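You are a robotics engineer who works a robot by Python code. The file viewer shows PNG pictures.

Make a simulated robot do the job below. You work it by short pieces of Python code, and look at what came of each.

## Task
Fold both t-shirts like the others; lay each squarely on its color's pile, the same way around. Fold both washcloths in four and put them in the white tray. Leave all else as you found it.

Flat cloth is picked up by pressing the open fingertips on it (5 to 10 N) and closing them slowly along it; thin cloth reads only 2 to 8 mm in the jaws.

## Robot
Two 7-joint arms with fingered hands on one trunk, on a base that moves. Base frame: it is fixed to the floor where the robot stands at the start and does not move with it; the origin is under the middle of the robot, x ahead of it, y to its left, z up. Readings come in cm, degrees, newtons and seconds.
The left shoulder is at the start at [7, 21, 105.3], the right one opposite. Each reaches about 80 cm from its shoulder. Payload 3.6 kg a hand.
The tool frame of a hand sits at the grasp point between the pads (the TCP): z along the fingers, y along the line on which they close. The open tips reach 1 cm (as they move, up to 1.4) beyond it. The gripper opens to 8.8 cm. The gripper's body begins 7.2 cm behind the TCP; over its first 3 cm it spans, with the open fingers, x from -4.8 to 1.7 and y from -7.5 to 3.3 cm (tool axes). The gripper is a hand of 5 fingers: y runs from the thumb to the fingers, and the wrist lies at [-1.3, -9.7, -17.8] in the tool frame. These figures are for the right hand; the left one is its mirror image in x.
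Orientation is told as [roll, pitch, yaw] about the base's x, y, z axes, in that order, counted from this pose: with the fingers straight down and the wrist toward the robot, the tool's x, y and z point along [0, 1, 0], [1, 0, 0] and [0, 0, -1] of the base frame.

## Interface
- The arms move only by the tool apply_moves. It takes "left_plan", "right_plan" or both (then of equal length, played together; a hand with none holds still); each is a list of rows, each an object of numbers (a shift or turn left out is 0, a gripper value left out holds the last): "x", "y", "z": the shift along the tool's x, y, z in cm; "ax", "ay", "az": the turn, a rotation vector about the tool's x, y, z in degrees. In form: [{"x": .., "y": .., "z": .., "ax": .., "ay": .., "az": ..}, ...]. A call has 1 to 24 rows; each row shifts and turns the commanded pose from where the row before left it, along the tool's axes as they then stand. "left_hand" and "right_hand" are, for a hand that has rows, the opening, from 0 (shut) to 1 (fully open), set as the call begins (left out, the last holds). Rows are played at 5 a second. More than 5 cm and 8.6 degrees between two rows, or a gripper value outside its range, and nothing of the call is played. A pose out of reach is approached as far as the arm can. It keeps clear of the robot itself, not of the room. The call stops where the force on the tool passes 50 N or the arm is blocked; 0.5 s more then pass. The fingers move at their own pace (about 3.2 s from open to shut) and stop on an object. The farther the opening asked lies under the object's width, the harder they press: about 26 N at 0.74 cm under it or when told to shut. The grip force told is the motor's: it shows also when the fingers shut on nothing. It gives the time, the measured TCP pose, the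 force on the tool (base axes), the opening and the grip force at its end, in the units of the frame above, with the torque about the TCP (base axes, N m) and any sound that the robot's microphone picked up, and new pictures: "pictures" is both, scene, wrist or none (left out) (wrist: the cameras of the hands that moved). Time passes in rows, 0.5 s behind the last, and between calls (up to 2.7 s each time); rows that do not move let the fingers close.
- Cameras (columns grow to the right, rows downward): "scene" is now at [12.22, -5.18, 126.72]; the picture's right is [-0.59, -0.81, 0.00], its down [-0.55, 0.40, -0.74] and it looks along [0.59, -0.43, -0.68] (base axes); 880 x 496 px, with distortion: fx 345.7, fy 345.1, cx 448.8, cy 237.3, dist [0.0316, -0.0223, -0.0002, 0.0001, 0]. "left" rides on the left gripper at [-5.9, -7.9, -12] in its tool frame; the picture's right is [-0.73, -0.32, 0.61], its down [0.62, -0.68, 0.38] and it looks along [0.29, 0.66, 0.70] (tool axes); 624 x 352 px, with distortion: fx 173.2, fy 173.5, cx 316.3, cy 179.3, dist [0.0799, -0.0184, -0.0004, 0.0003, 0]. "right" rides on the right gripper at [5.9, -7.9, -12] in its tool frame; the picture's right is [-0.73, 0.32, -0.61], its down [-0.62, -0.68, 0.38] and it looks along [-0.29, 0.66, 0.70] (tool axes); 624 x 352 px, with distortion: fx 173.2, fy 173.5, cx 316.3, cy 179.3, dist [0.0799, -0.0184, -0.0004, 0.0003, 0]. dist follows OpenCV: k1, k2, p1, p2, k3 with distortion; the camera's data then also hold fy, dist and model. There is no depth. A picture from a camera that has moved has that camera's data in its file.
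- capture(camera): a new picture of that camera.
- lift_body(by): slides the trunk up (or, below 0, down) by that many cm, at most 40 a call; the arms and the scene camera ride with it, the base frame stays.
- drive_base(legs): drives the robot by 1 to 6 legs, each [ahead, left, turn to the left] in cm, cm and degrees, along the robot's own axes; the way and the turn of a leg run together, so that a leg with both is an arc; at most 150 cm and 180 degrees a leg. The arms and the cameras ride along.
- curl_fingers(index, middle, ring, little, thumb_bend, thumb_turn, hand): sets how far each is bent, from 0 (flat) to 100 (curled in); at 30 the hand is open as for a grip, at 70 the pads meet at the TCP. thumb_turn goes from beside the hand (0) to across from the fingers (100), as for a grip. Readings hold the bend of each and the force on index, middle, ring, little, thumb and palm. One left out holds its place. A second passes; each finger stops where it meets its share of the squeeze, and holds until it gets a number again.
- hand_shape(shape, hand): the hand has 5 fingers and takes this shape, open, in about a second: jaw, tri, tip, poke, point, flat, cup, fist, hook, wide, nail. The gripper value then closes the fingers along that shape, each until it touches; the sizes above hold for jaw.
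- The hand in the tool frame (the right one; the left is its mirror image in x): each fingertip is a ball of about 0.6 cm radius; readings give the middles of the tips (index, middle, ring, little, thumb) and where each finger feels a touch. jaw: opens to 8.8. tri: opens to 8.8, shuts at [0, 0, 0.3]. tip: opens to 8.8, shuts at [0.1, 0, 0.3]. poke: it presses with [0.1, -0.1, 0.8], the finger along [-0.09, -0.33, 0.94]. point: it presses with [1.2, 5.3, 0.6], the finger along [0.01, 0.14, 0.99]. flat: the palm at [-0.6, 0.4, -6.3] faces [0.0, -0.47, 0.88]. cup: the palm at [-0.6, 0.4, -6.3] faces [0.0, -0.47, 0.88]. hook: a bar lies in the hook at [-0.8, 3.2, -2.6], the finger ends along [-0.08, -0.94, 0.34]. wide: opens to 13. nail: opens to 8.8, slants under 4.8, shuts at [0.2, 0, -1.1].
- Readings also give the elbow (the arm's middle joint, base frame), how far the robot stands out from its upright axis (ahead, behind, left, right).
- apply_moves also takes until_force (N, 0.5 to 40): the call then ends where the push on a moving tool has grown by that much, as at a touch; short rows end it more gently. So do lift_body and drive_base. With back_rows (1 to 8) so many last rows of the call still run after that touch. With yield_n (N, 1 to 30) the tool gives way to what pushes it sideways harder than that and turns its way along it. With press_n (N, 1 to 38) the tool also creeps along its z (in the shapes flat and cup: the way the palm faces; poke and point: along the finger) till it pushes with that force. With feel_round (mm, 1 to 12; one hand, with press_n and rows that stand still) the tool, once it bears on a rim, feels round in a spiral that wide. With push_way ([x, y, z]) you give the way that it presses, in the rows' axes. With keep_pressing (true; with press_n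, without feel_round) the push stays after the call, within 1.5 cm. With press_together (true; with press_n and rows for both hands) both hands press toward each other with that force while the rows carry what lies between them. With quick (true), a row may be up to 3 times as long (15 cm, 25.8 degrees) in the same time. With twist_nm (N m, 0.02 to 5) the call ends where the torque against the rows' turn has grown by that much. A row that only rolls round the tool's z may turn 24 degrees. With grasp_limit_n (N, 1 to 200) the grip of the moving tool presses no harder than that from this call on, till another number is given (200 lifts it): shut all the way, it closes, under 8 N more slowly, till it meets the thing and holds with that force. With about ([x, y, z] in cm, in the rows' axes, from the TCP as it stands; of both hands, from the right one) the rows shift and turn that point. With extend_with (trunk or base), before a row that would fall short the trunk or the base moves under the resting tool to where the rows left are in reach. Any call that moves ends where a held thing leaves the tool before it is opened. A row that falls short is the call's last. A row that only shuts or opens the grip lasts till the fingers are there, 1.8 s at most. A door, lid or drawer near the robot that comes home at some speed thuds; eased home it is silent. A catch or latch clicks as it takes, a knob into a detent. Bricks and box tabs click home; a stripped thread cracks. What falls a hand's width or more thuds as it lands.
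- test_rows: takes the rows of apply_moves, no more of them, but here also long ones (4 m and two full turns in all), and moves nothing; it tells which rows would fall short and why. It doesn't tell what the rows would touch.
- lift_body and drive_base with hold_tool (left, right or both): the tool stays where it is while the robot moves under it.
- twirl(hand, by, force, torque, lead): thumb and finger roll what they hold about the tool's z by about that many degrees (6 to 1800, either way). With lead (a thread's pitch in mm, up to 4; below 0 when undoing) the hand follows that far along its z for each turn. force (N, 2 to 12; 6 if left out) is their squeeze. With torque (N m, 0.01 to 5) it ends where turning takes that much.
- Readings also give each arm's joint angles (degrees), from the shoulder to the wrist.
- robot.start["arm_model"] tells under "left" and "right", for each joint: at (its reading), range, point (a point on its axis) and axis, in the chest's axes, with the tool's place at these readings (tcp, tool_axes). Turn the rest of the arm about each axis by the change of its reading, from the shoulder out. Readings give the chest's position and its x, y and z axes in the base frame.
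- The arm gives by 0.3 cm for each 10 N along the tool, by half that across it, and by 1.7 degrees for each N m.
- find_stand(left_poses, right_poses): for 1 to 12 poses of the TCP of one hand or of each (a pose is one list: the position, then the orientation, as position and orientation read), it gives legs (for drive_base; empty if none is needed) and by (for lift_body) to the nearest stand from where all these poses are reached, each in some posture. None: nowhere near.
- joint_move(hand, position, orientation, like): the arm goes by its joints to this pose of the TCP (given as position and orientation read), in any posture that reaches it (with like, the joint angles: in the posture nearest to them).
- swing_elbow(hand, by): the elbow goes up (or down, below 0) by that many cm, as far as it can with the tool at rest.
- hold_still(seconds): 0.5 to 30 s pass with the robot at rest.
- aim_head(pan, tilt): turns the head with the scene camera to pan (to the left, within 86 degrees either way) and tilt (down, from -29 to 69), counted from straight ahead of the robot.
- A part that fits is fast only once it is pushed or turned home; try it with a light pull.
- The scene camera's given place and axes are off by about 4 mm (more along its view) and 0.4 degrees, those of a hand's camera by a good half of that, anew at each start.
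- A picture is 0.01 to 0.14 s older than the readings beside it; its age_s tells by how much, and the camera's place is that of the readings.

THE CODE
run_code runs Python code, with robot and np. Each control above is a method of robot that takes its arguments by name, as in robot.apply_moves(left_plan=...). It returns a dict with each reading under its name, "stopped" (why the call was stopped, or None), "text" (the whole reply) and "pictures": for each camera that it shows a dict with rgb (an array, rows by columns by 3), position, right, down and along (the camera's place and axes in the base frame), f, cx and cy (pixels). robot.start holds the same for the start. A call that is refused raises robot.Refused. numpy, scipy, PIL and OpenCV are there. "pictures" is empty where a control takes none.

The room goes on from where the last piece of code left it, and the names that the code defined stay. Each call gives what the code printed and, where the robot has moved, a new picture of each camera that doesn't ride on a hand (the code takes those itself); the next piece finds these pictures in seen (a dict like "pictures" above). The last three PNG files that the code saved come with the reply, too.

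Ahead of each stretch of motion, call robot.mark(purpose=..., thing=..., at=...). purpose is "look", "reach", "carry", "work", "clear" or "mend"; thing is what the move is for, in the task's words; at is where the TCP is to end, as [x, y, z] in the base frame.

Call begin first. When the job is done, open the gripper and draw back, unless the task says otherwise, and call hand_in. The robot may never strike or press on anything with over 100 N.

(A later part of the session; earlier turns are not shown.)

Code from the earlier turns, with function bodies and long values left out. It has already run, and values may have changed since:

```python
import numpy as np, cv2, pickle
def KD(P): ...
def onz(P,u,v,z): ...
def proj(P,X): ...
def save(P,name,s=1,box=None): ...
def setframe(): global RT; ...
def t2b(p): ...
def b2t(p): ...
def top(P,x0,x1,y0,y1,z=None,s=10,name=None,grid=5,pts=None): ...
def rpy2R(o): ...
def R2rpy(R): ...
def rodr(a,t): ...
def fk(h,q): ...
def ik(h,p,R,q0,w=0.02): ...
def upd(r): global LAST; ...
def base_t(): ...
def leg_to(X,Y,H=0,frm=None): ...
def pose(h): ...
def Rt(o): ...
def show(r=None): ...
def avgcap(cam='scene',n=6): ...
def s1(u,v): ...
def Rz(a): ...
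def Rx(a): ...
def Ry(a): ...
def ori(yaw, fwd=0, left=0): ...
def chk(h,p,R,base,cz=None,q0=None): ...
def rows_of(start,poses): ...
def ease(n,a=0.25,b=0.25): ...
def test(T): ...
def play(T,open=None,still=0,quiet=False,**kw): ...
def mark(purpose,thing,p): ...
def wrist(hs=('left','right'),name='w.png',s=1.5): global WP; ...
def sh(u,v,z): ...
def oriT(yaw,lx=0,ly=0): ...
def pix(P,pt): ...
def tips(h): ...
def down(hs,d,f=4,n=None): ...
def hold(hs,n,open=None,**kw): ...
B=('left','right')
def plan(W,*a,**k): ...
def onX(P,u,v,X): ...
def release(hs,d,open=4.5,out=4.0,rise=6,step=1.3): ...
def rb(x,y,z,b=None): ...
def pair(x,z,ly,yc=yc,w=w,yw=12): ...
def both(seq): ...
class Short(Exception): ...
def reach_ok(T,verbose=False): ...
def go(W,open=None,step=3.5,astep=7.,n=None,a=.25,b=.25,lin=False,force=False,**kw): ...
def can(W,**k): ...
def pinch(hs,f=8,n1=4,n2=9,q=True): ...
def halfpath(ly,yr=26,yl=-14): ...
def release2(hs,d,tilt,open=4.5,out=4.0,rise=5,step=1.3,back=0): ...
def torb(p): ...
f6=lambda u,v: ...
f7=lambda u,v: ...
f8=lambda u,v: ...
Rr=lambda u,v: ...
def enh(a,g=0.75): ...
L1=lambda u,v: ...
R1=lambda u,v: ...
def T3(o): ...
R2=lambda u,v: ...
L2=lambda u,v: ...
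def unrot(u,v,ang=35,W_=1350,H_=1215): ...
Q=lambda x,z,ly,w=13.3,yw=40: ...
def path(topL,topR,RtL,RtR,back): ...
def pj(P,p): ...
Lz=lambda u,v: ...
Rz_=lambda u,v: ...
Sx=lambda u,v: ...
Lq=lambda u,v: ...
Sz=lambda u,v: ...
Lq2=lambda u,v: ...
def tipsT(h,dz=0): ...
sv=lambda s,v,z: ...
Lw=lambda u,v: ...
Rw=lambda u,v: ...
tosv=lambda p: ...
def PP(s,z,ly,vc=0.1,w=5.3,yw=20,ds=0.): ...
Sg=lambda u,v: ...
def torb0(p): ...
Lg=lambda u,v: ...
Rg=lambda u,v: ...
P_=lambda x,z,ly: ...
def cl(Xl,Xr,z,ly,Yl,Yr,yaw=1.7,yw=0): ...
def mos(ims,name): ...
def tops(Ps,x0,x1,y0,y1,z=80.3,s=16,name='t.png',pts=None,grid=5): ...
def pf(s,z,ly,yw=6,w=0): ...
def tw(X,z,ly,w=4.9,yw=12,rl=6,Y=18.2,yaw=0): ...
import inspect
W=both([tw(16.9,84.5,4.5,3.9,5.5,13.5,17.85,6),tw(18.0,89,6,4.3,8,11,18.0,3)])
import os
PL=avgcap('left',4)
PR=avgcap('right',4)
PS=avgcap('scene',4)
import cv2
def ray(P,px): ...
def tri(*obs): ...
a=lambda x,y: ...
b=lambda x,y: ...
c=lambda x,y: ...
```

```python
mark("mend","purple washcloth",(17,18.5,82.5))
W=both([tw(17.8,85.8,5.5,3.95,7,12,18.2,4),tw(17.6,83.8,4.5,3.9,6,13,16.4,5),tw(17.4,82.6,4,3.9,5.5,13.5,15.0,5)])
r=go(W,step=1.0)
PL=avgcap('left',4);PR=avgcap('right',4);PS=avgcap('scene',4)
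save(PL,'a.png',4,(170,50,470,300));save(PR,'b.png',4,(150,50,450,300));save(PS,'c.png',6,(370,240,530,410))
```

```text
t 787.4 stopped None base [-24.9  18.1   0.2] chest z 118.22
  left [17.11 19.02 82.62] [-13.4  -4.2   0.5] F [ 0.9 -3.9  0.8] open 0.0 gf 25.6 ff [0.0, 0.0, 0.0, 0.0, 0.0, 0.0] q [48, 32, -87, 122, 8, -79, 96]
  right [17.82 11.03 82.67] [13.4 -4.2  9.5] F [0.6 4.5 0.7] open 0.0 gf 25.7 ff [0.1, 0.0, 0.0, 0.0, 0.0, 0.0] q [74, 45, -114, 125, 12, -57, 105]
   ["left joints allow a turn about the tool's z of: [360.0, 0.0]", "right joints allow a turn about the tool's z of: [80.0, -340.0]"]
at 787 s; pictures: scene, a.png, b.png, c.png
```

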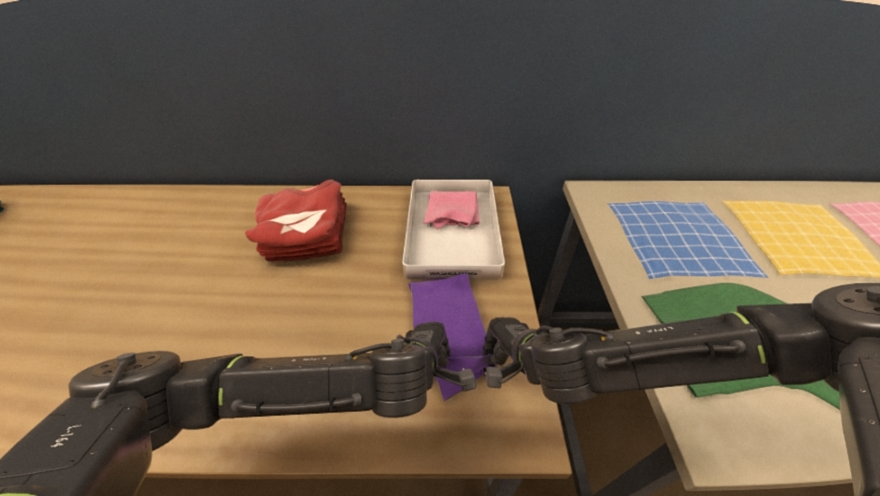

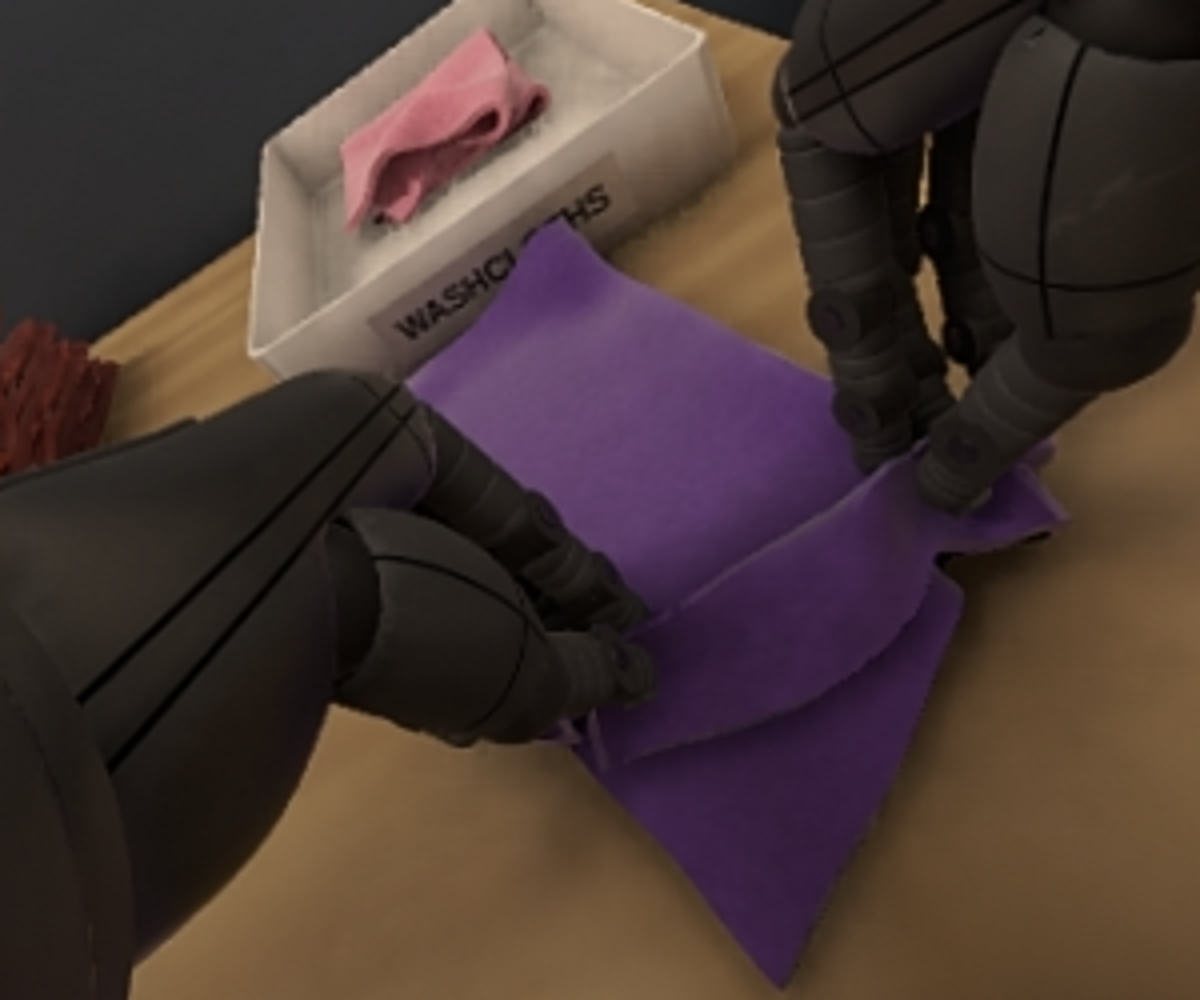

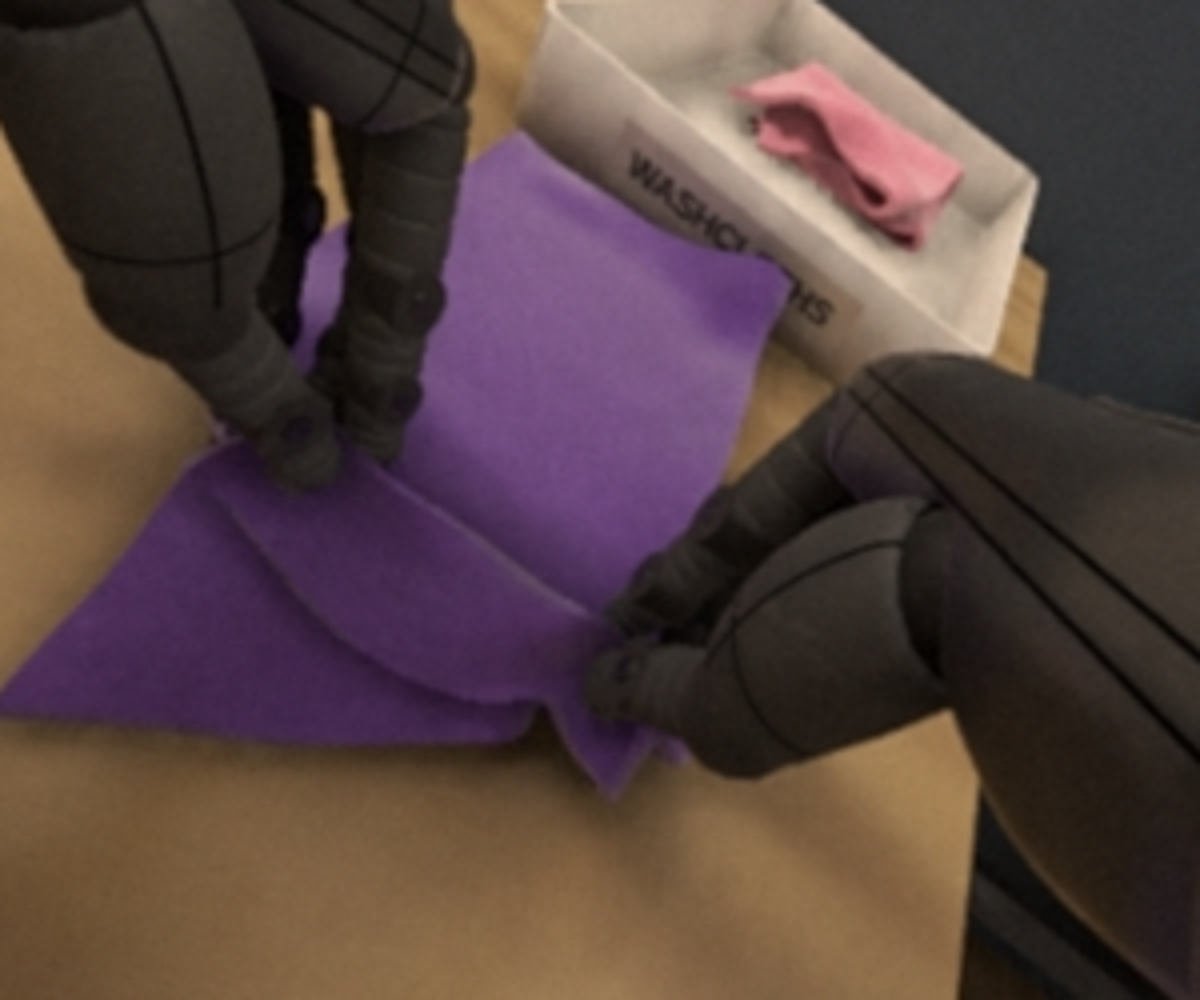

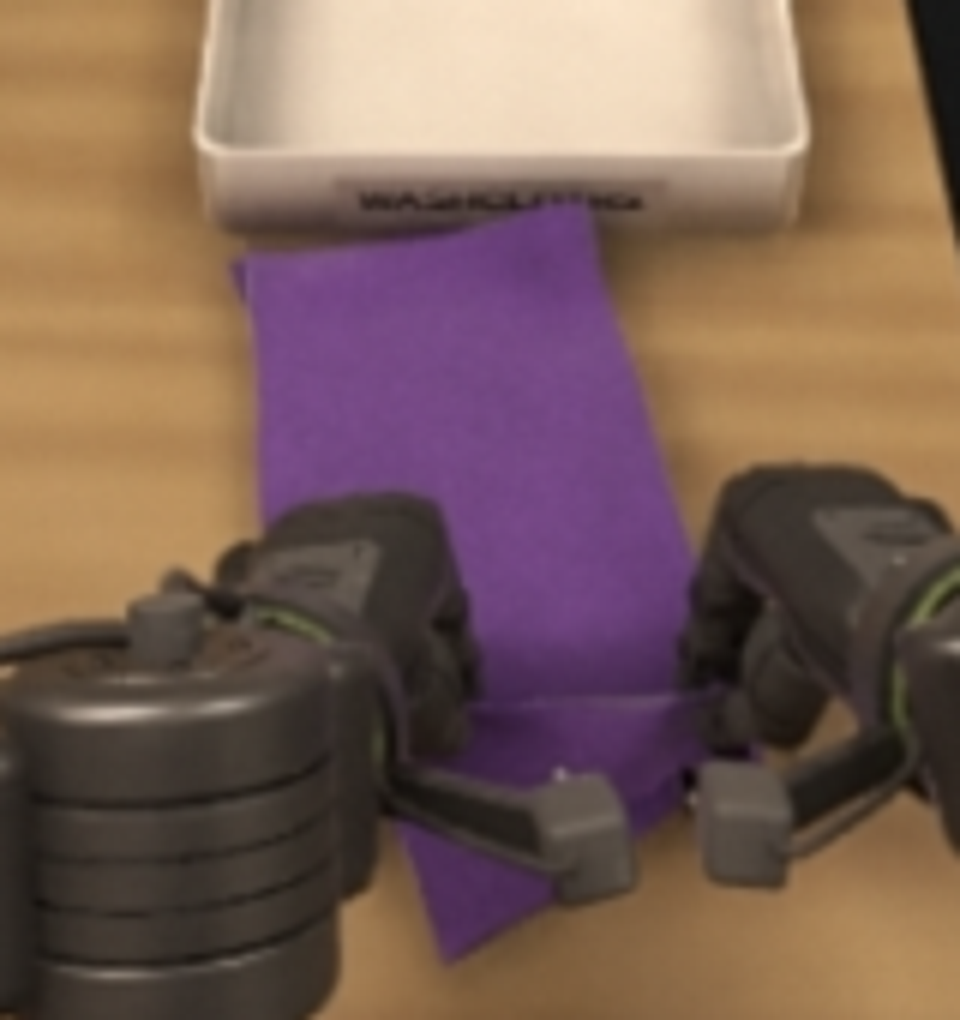

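```python
print('L corner',tri((PL,a(782,988)),(PS,c(447,966))))
print('T left corner',tri((PL,a(606,768)),(PR,b(187,467))))
print('spine corner',tri((PL,a(1068,520)),(PR,b(613,798))))
print('L hem kink',tri((PL,a(962,592)),(PR,b(515,740))))
print('far right',tri((PL,a(562,220)),(PR,b(792,275)),(PS,c(587,204))))
print('far left',tri((PR,b(522,131)),(PS,c(245,258))))
tops([PS,PL,PR],4,40,4,32,z=80.8,s=20)
```

```text
L corner (array([10.8, 18.9, 80.4]), array([0.18, 0.18]))
T left corner (array([14.6, 19.8, 82.8]), array([0.08, 0.08]))
spine corner (array([15.4,  9.7, 81.2]), array([0.03, 0.03]))
L hem kink (array([15.1, 12. , 81. ]), array([0.03, 0.03]))
far right (array([35.6, 14.3, 83.3]), array([0.34, 0.31, 0.09]))
far left (array([34.5, 26.3, 81.7]), array([0.14, 0.14]))
at 787 s; pictures: t.png
```

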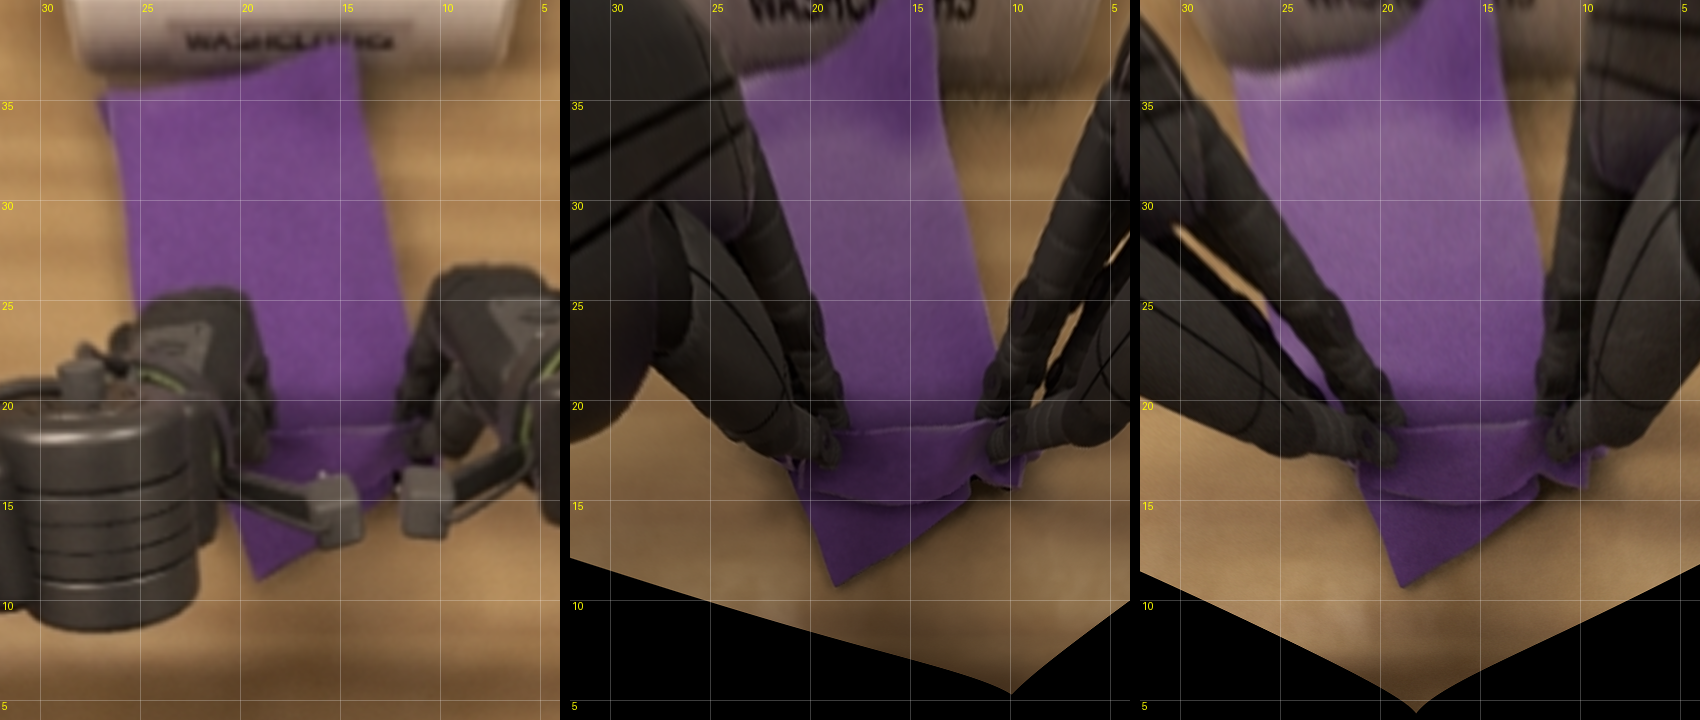

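```python
W=both([tw(17.4,82.6,4,3.9,5.5,13.5,15.0,5)])
from scipy.spatial.transform import Rotation as Rot
def ang(R1,R2):
    R1=R1.as_matrix() if hasattr(R1,'as_matrix') else R1; R2=R2.as_matrix() if hasattr(R2,'as_matrix') else R2
    return np.degrees(Rot.from_matrix(R1.T@R2).magnitude())
print(type(W['left'][0][1]))
for lx in (13.5,-13.5): print(lx,ang(W['left'][0][1],oriT(-0.5,lx,4)),ang(W['right'][0][1],oriT(10.5,lx,4)))
A=np.array
W1={'left':[(A([14.4,18.3,82.2]),oriT(0,-9,3)),(A([13.7,18.2,82.4]),oriT(-2,-6,3)),(A([14.2,18.2,83.5]),oriT(-3,-4,2)),(A([15,18.2,81.6]),oriT(-3,-4,2))],
    'right':[(A([17.7,11.1,82.3]),oriT(26,13.5,4))]*4}
print(can(W1))
```

```text
<class 'numpy.ndarray'>
13.5 27.0 0.0
-13.5 0.0 27.000000000000004
5 rows: every row is in reach
True
at 787 s; pictures: scene
```

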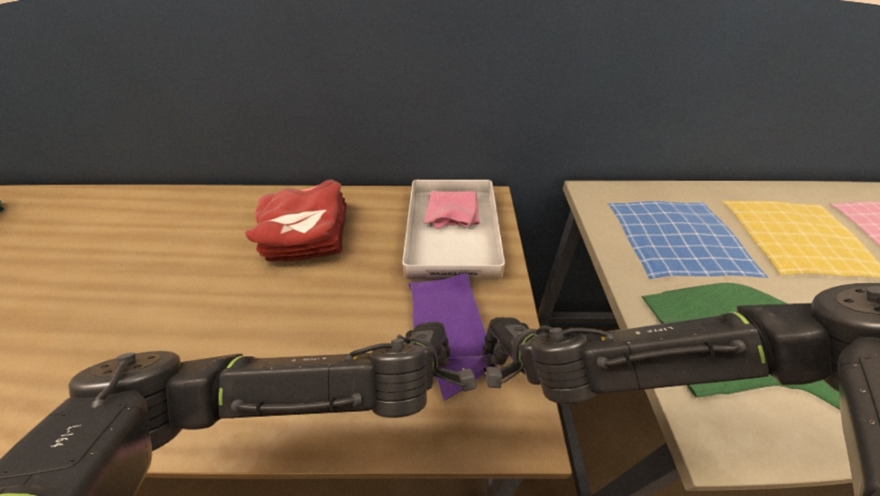

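```python
mark("mend","purple washcloth",(14.4,18.3,82.2))
W1={'left':[(A([14.4,18.2,82.2]),oriT(1,-9,3))],
    'right':[(A([17.7,11.1,82.3]),oriT(26,13.5,4))]}
r=go(W1,step=0.9,astep=4)
PL=avgcap('left',4);PR=avgcap('right',4);PS=avgcap('scene',4)
save(PL,'a.png',4,(170,50,470,300));save(PR,'b.png',4,(130,50,430,300))
tops([PS,PL,PR],4,40,4,32,z=80.8,s=20)
```

```text
t 788.9 stopped None base [-24.9  18.1   0.2] chest z 118.3
  left [14.49 18.19 82.23] [-9.1 -2.9  1.7] F [ 2.1 -2.7  1.5] open 0.0 gf 26.1 ff [0.0, 0.0, 0.1, 0.0, 0.0, 0.0] q [78, 21, -119, 123, 20, -81, 125]
  right [17.66 10.96 82.23] [13.6 -3.8 25.1] F [-1.2  2.7  1.2] open 0.0 gf 26.1 ff [0.0, 0.0, 0.1, 0.0, 0.0, 0.1] q [80, 47, -119, 121, 16, -39, 93]
   ["left joints allow a turn about the tool's z of: [360.0, 0.0]", "right joints allow a turn about the tool's z of: [110.0, -340.0]"]
at 789 s; pictures: scene, a.png, b.png, t.png
```

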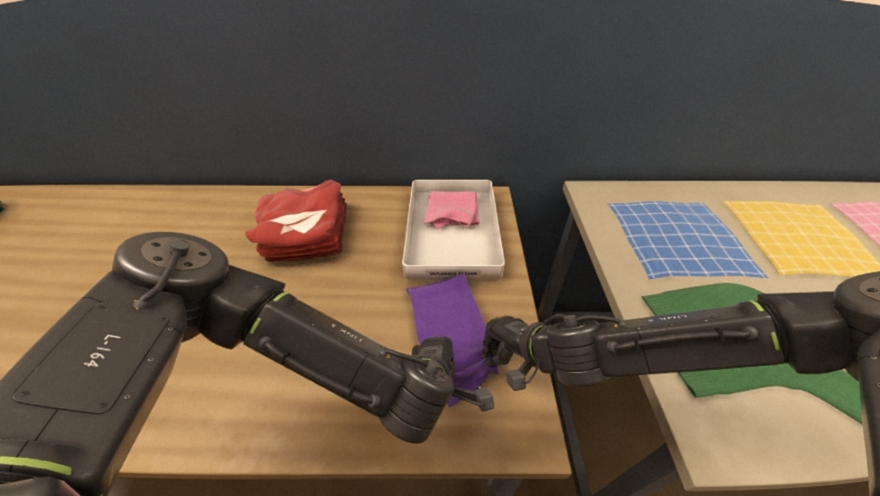

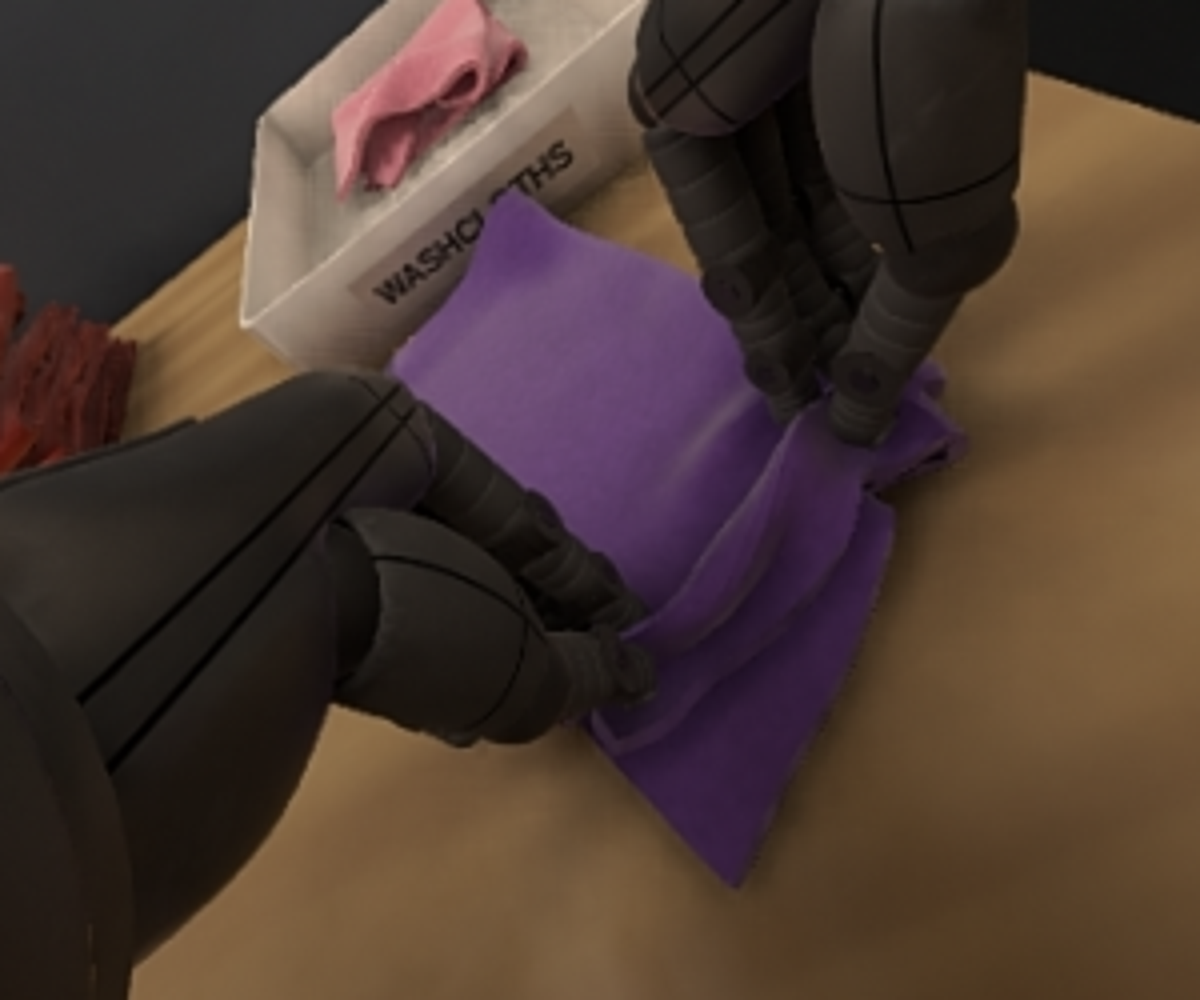

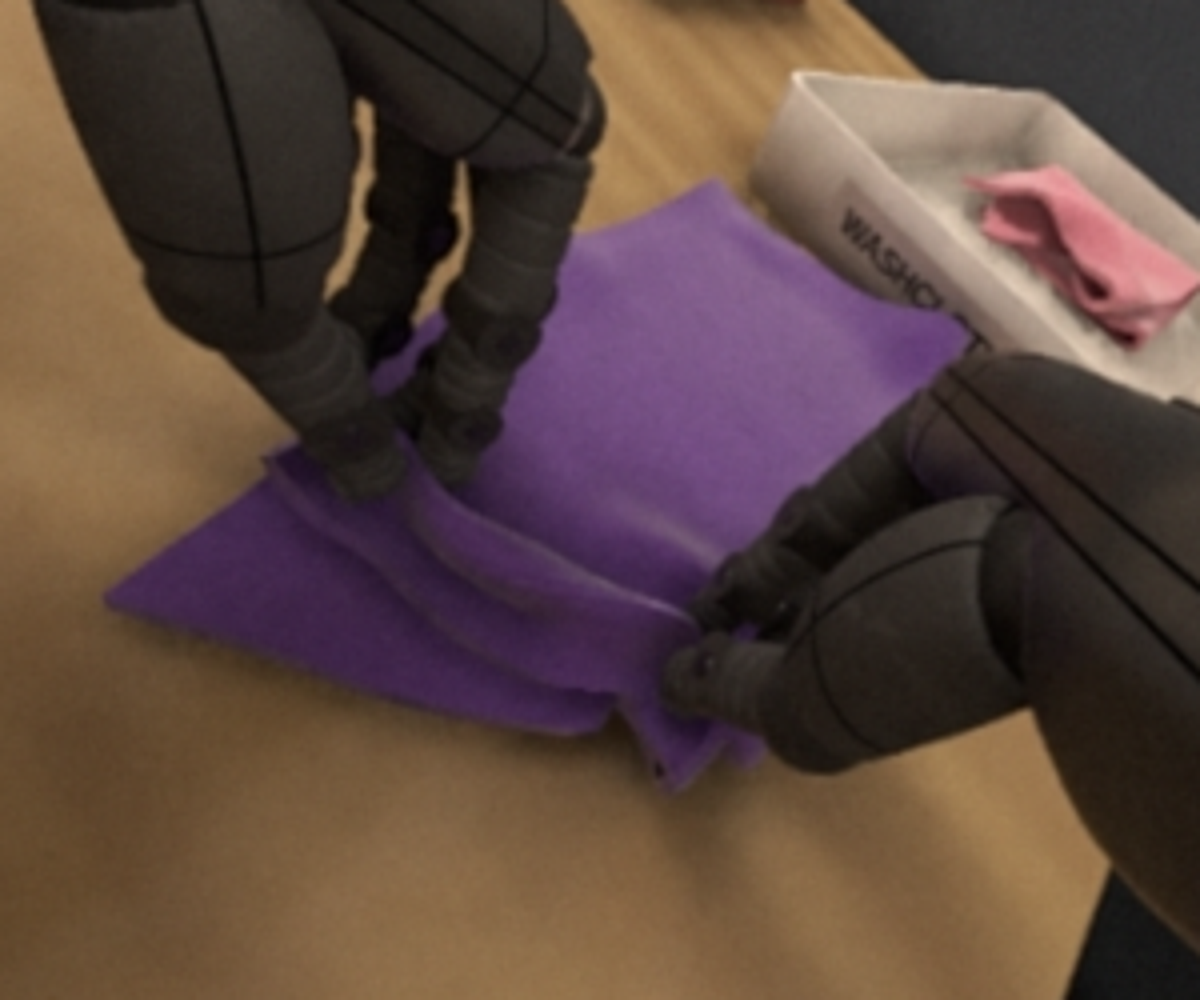

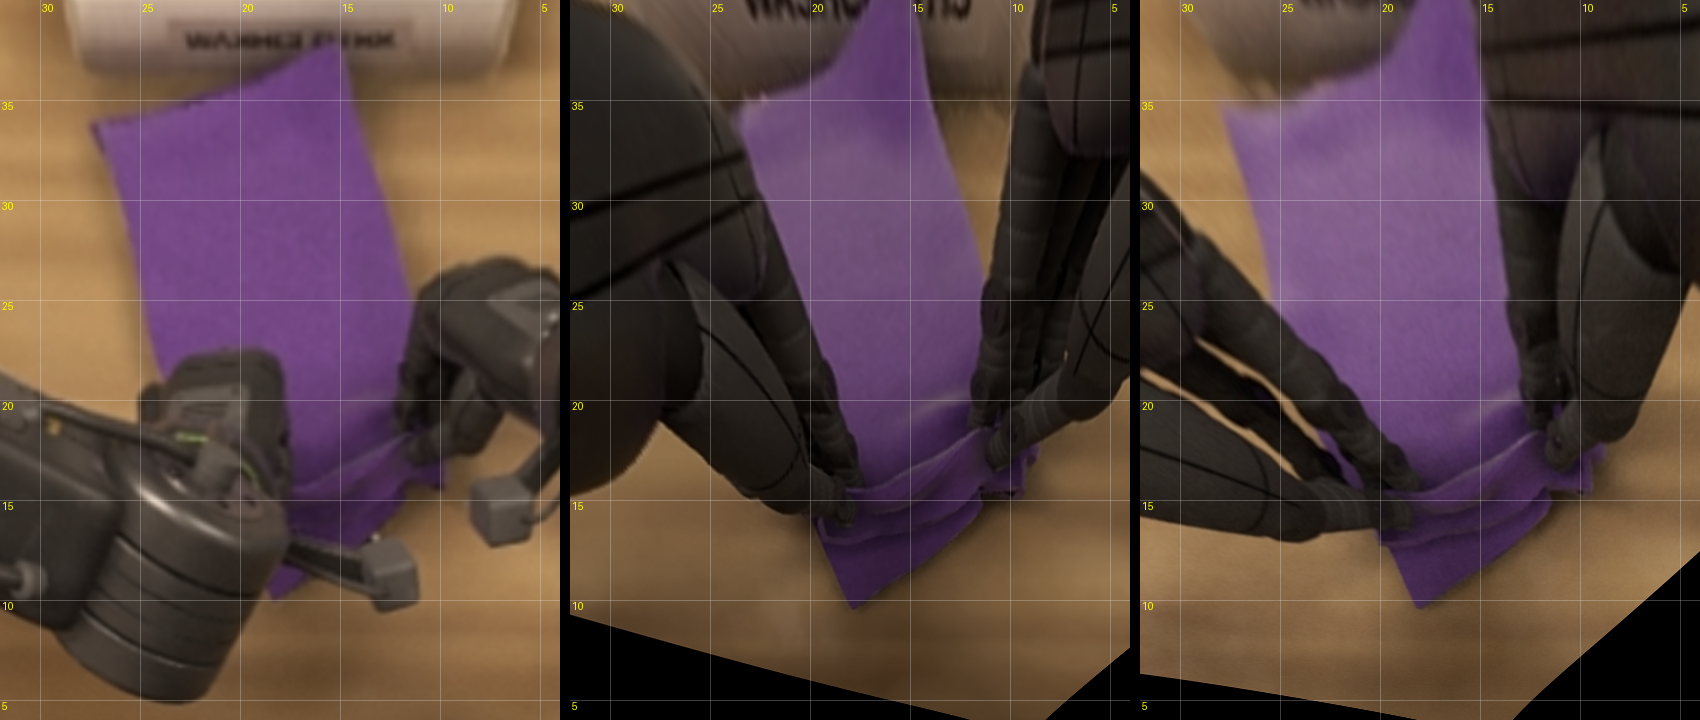

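```python
Rr=oriT(26,13.5,4)
W1={'left':[(A([14.0,18.1,82.5]),oriT(0,-7,3)),(A([13.3,17.9,82.6]),oriT(-1,-5,2)),(A([13.6,17.8,83.8]),oriT(-2,-4,2))]}
r=go(W1,open=4.0,n=9)
PL=avgcap('left',4);PR=avgcap('right',4);PS=avgcap('scene',4)
save(PL,'a.png',4,(170,50,470,300));save(PR,'b.png',4,(130,50,430,300))
tops([PS,PL,PR],4,40,4,32,z=80.8,s=20)
```

```text
t 791.2 stopped None base [-24.9  18.1   0.2] chest z 118.3
  left [13.48 17.8  83.68] [-4.1 -1.7 -2. ] F [0.2 0.1 0.2] open 4.09 gf 0.2 ff [0.0, 0.1, 0.0, 0.0, 0.0, 0.1] q [89, 13, -126, 124, 30, -79, 130]
  right [17.66 10.9  82.19] [13.7 -3.8 25.1] F [0.7 0.2 1.3] open 0.0 gf 26.1 ff [0.0, 0.0, 0.0, 0.1, 0.0, 0.1] q [80, 47, -119, 121, 16, -39, 93]
   ["left joints allow a turn about the tool's z of: [270.0, -50.0]"]
at 791 s; pictures: scene, a.png, b.png, t.png
```

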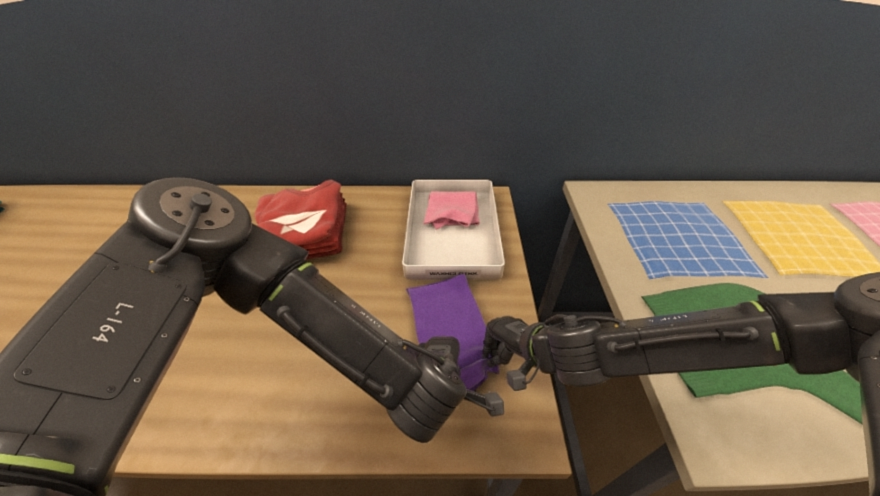

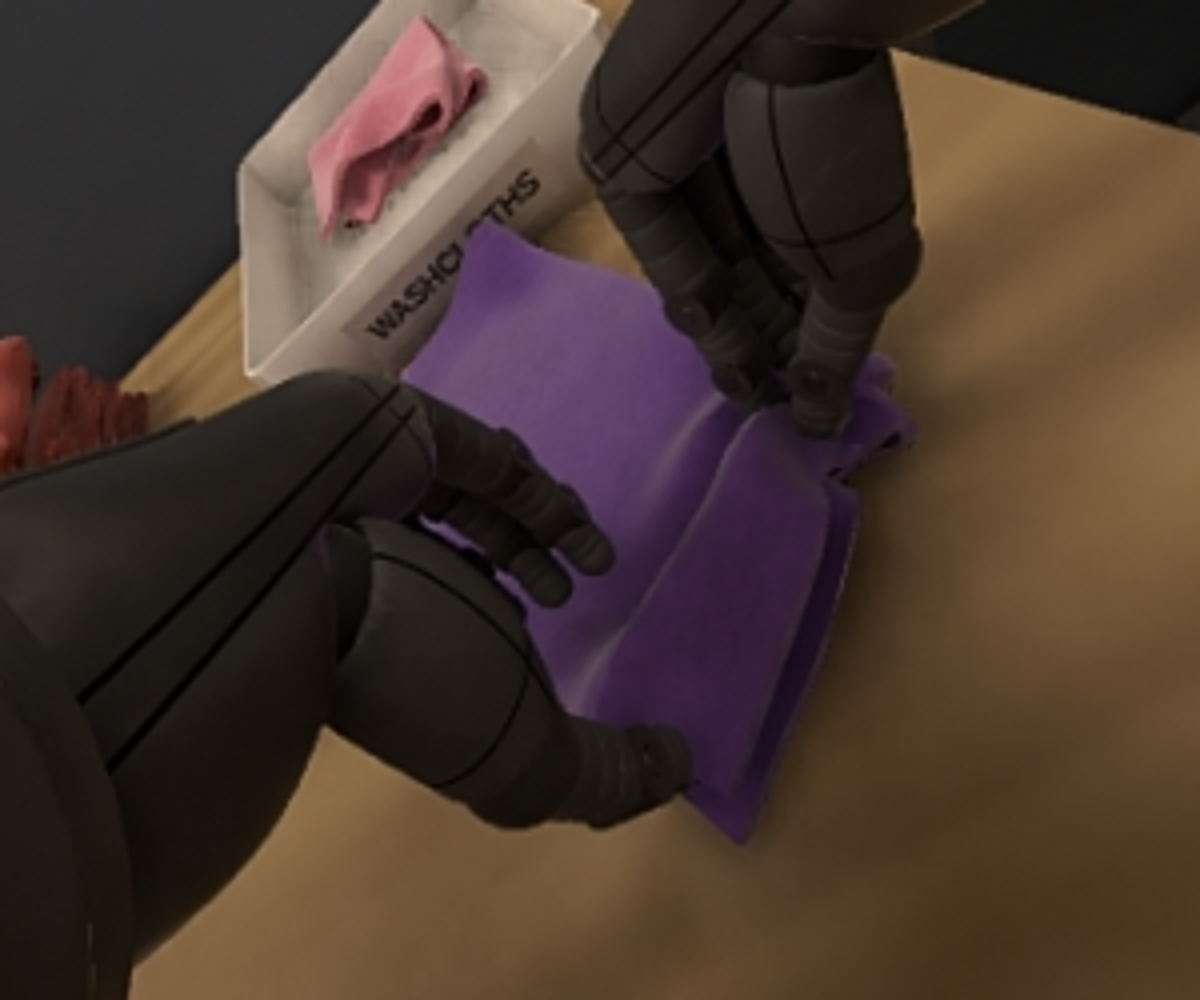

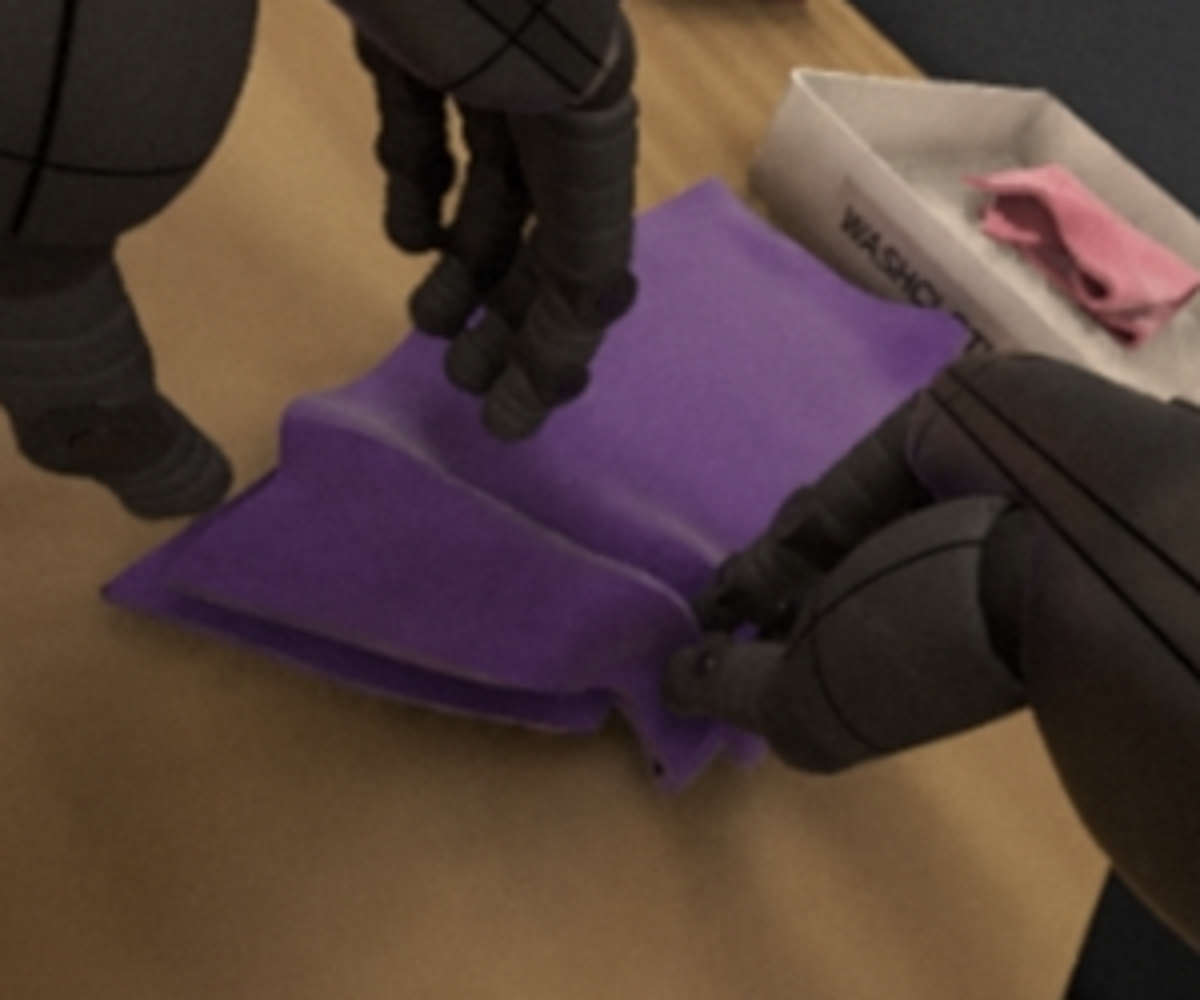

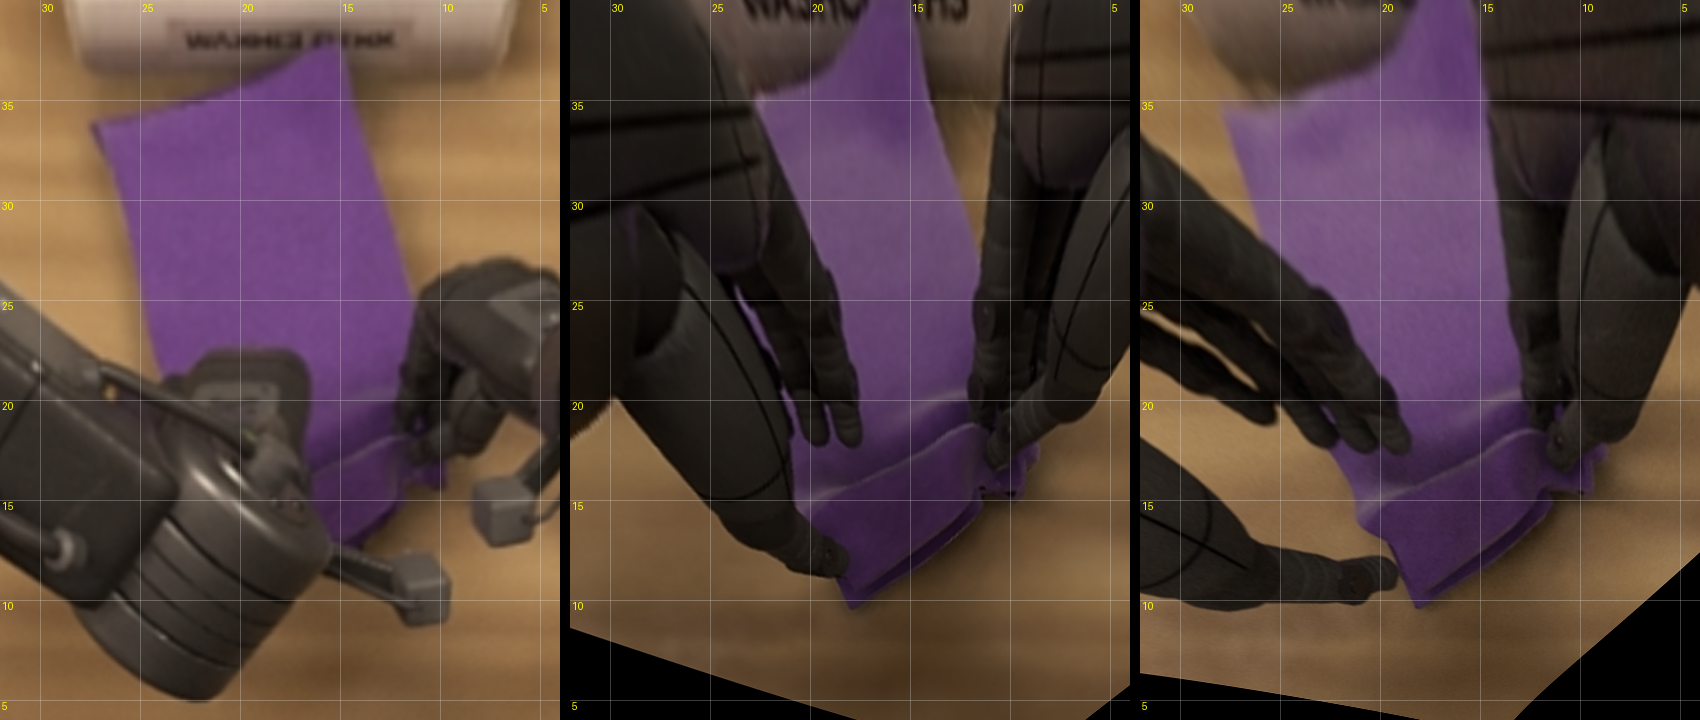

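```python
mark("reach","purple washcloth",(14.6,17.55,81.6))
W1={'left':[(A([14.4,17.6,83.0]),oriT(1,-4,2)),(A([14.6,17.55,81.9]),oriT(2,-4,2))],
    'right':[(A([17.7,11.05,82.2]),oriT(30,13.5,4)),(A([17.7,11.1,82.2]),oriT(31,13.5,4))]}
r=go(W1,step=0.7)
print(np.round(tipsT('left'),1))
PL=avgcap('left',4);PR=avgcap('right',4)
save(PL,'a.png',4,(170,50,470,300));save(PR,'b.png',4,(130,50,430,300))
```

```text
t 793.0 stopped None base [-24.9  18.1   0.2] chest z 118.3
  left [14.63 17.58 81.98] [-3.9 -1.9  2.1] F [ 0.1 -0.7  0.8] open 4.07 gf 0.0 ff [0.0, 0.1, 0.1, 0.0, 0.1, 0.1] q [86, 12, -126, 120, 30, -80, 131]
  right [17.74 11.21 82.18] [13.8 -3.7 30.1] F [ 0.4 -0.1  1. ] open 0.0 gf 26.8 ff [0.1, 0.0, 0.0, 0.0, 0.1, 0.0] q [82, 46, -121, 120, 19, -33, 88]
   ["left joints allow a turn about the tool's z of: [270.0, -30.0]", "right joints allow a turn about the tool's z of: [110.0, -330.0]"]
[[17.3 17.1 81.8]
 [17.2 18.5 81.7]
 [17.3 20.  81.9]
 [17.2 21.3 82.9]
 [11.9 17.5 81.6]]
at 793 s; pictures: scene, a.png, b.png
```

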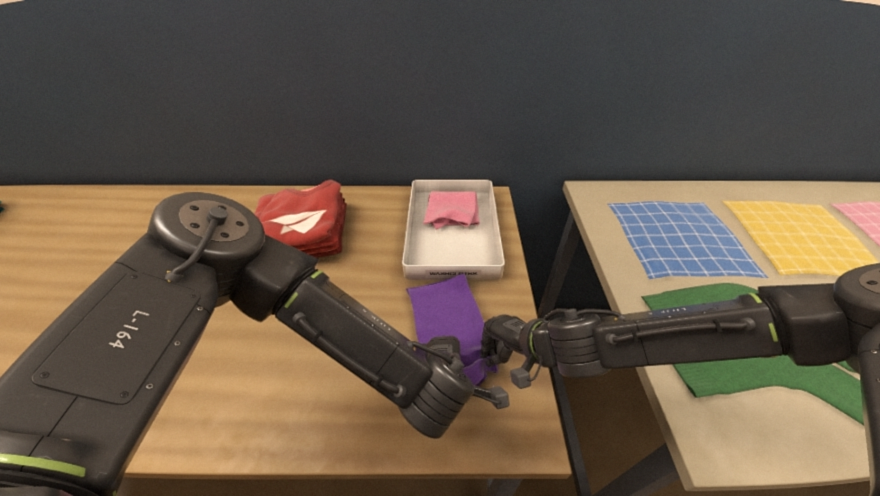

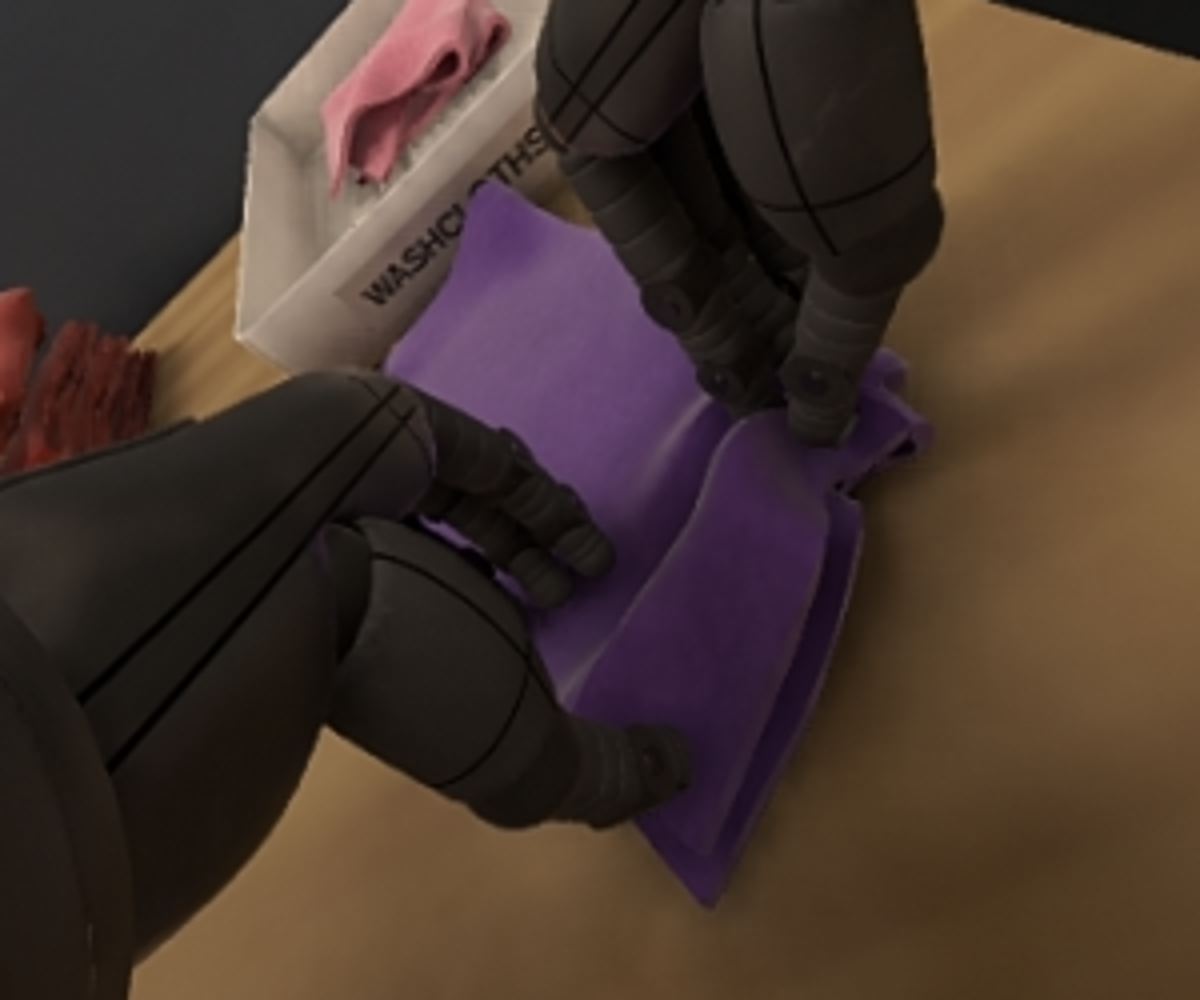

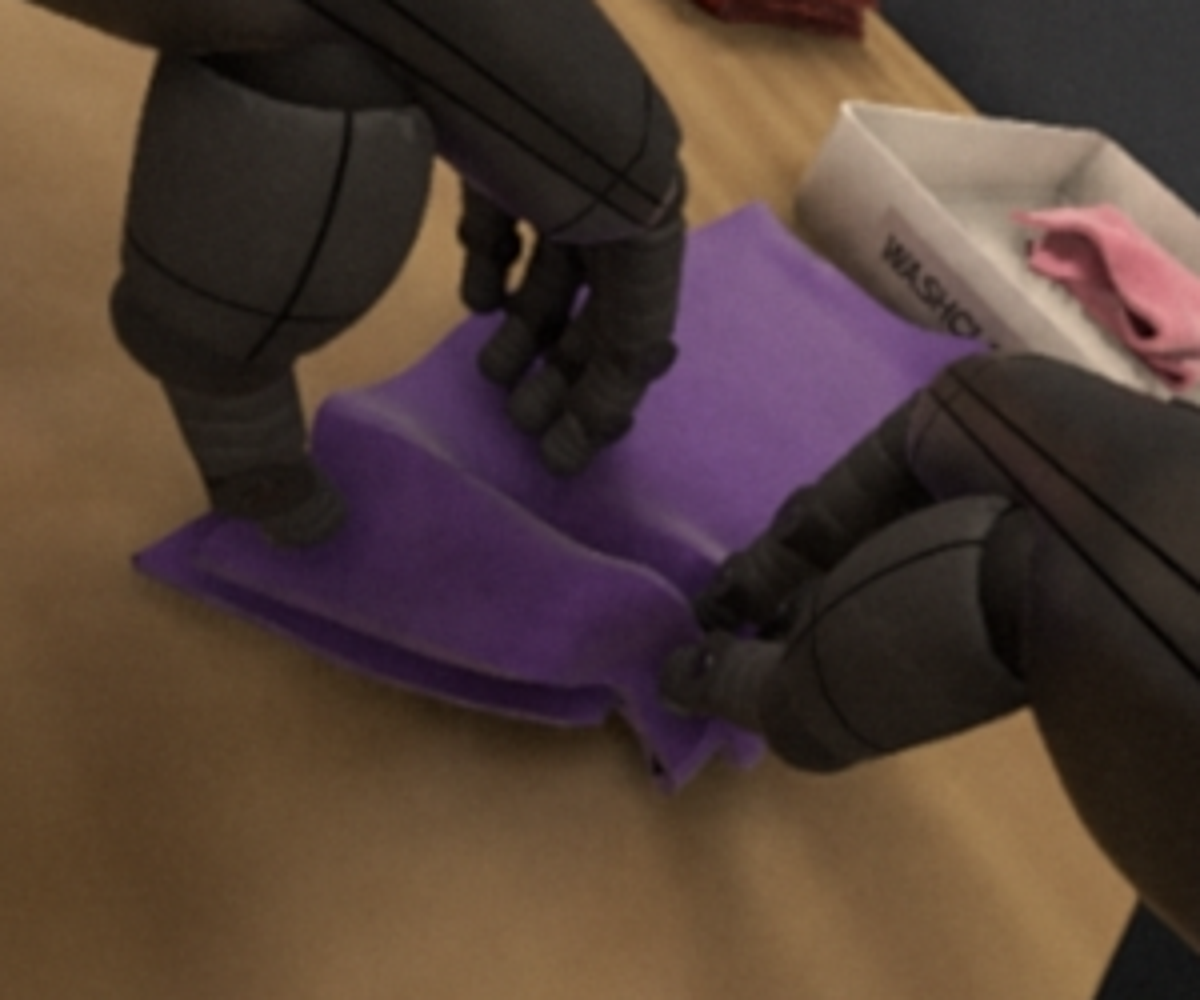

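```python
pinch(['left'],9,n2=9)
print(np.round(tipsT('left'),1))
PL=avgcap('left',4);PR=avgcap('right',4)
save(PL,'a.png',4,(170,50,470,300));save(PR,'b.png',4,(130,50,430,300))
```

```text
t 799.2 stopped None base [-24.9  18.1   0.2] chest z 118.3
  left [14.71 17.49 81.56] [-3.9 -2.   2. ] F [-0.5  0.5  9.4] open 0.0 gf 26.1 ff [0.0, 0.0, 0.0, 0.0, 0.0, 0.0] q [85, 12, -126, 119, 29, -80, 130]
  right [17.7  11.23 82.19] [13.8 -3.7 30.1] F [0.5 0.1 0.9] open 0.0 gf 25.7 ff [0.1, 0.0, 0.1, 0.1, 0.0, 0.0] q [82, 46, -121, 119, 19, -33, 88]
   ["left joints allow a turn about the tool's z of: [250.0, -40.0]"]
   left tips [[-0.5, 0.1, 0.29], [0.89, 0.14, 0.3], [2.38, -0.03, -0.07], [3.53, -0.01, -0.97], [-0.09, -1.52, 0.27]]
[[14.8 17.  81.3]
 [14.8 18.4 81.2]
 [14.6 19.9 81.5]
 [14.6 21.1 82.3]
 [13.2 17.3 81.2]]
at 799 s; pictures: scene, a.png, b.png
```

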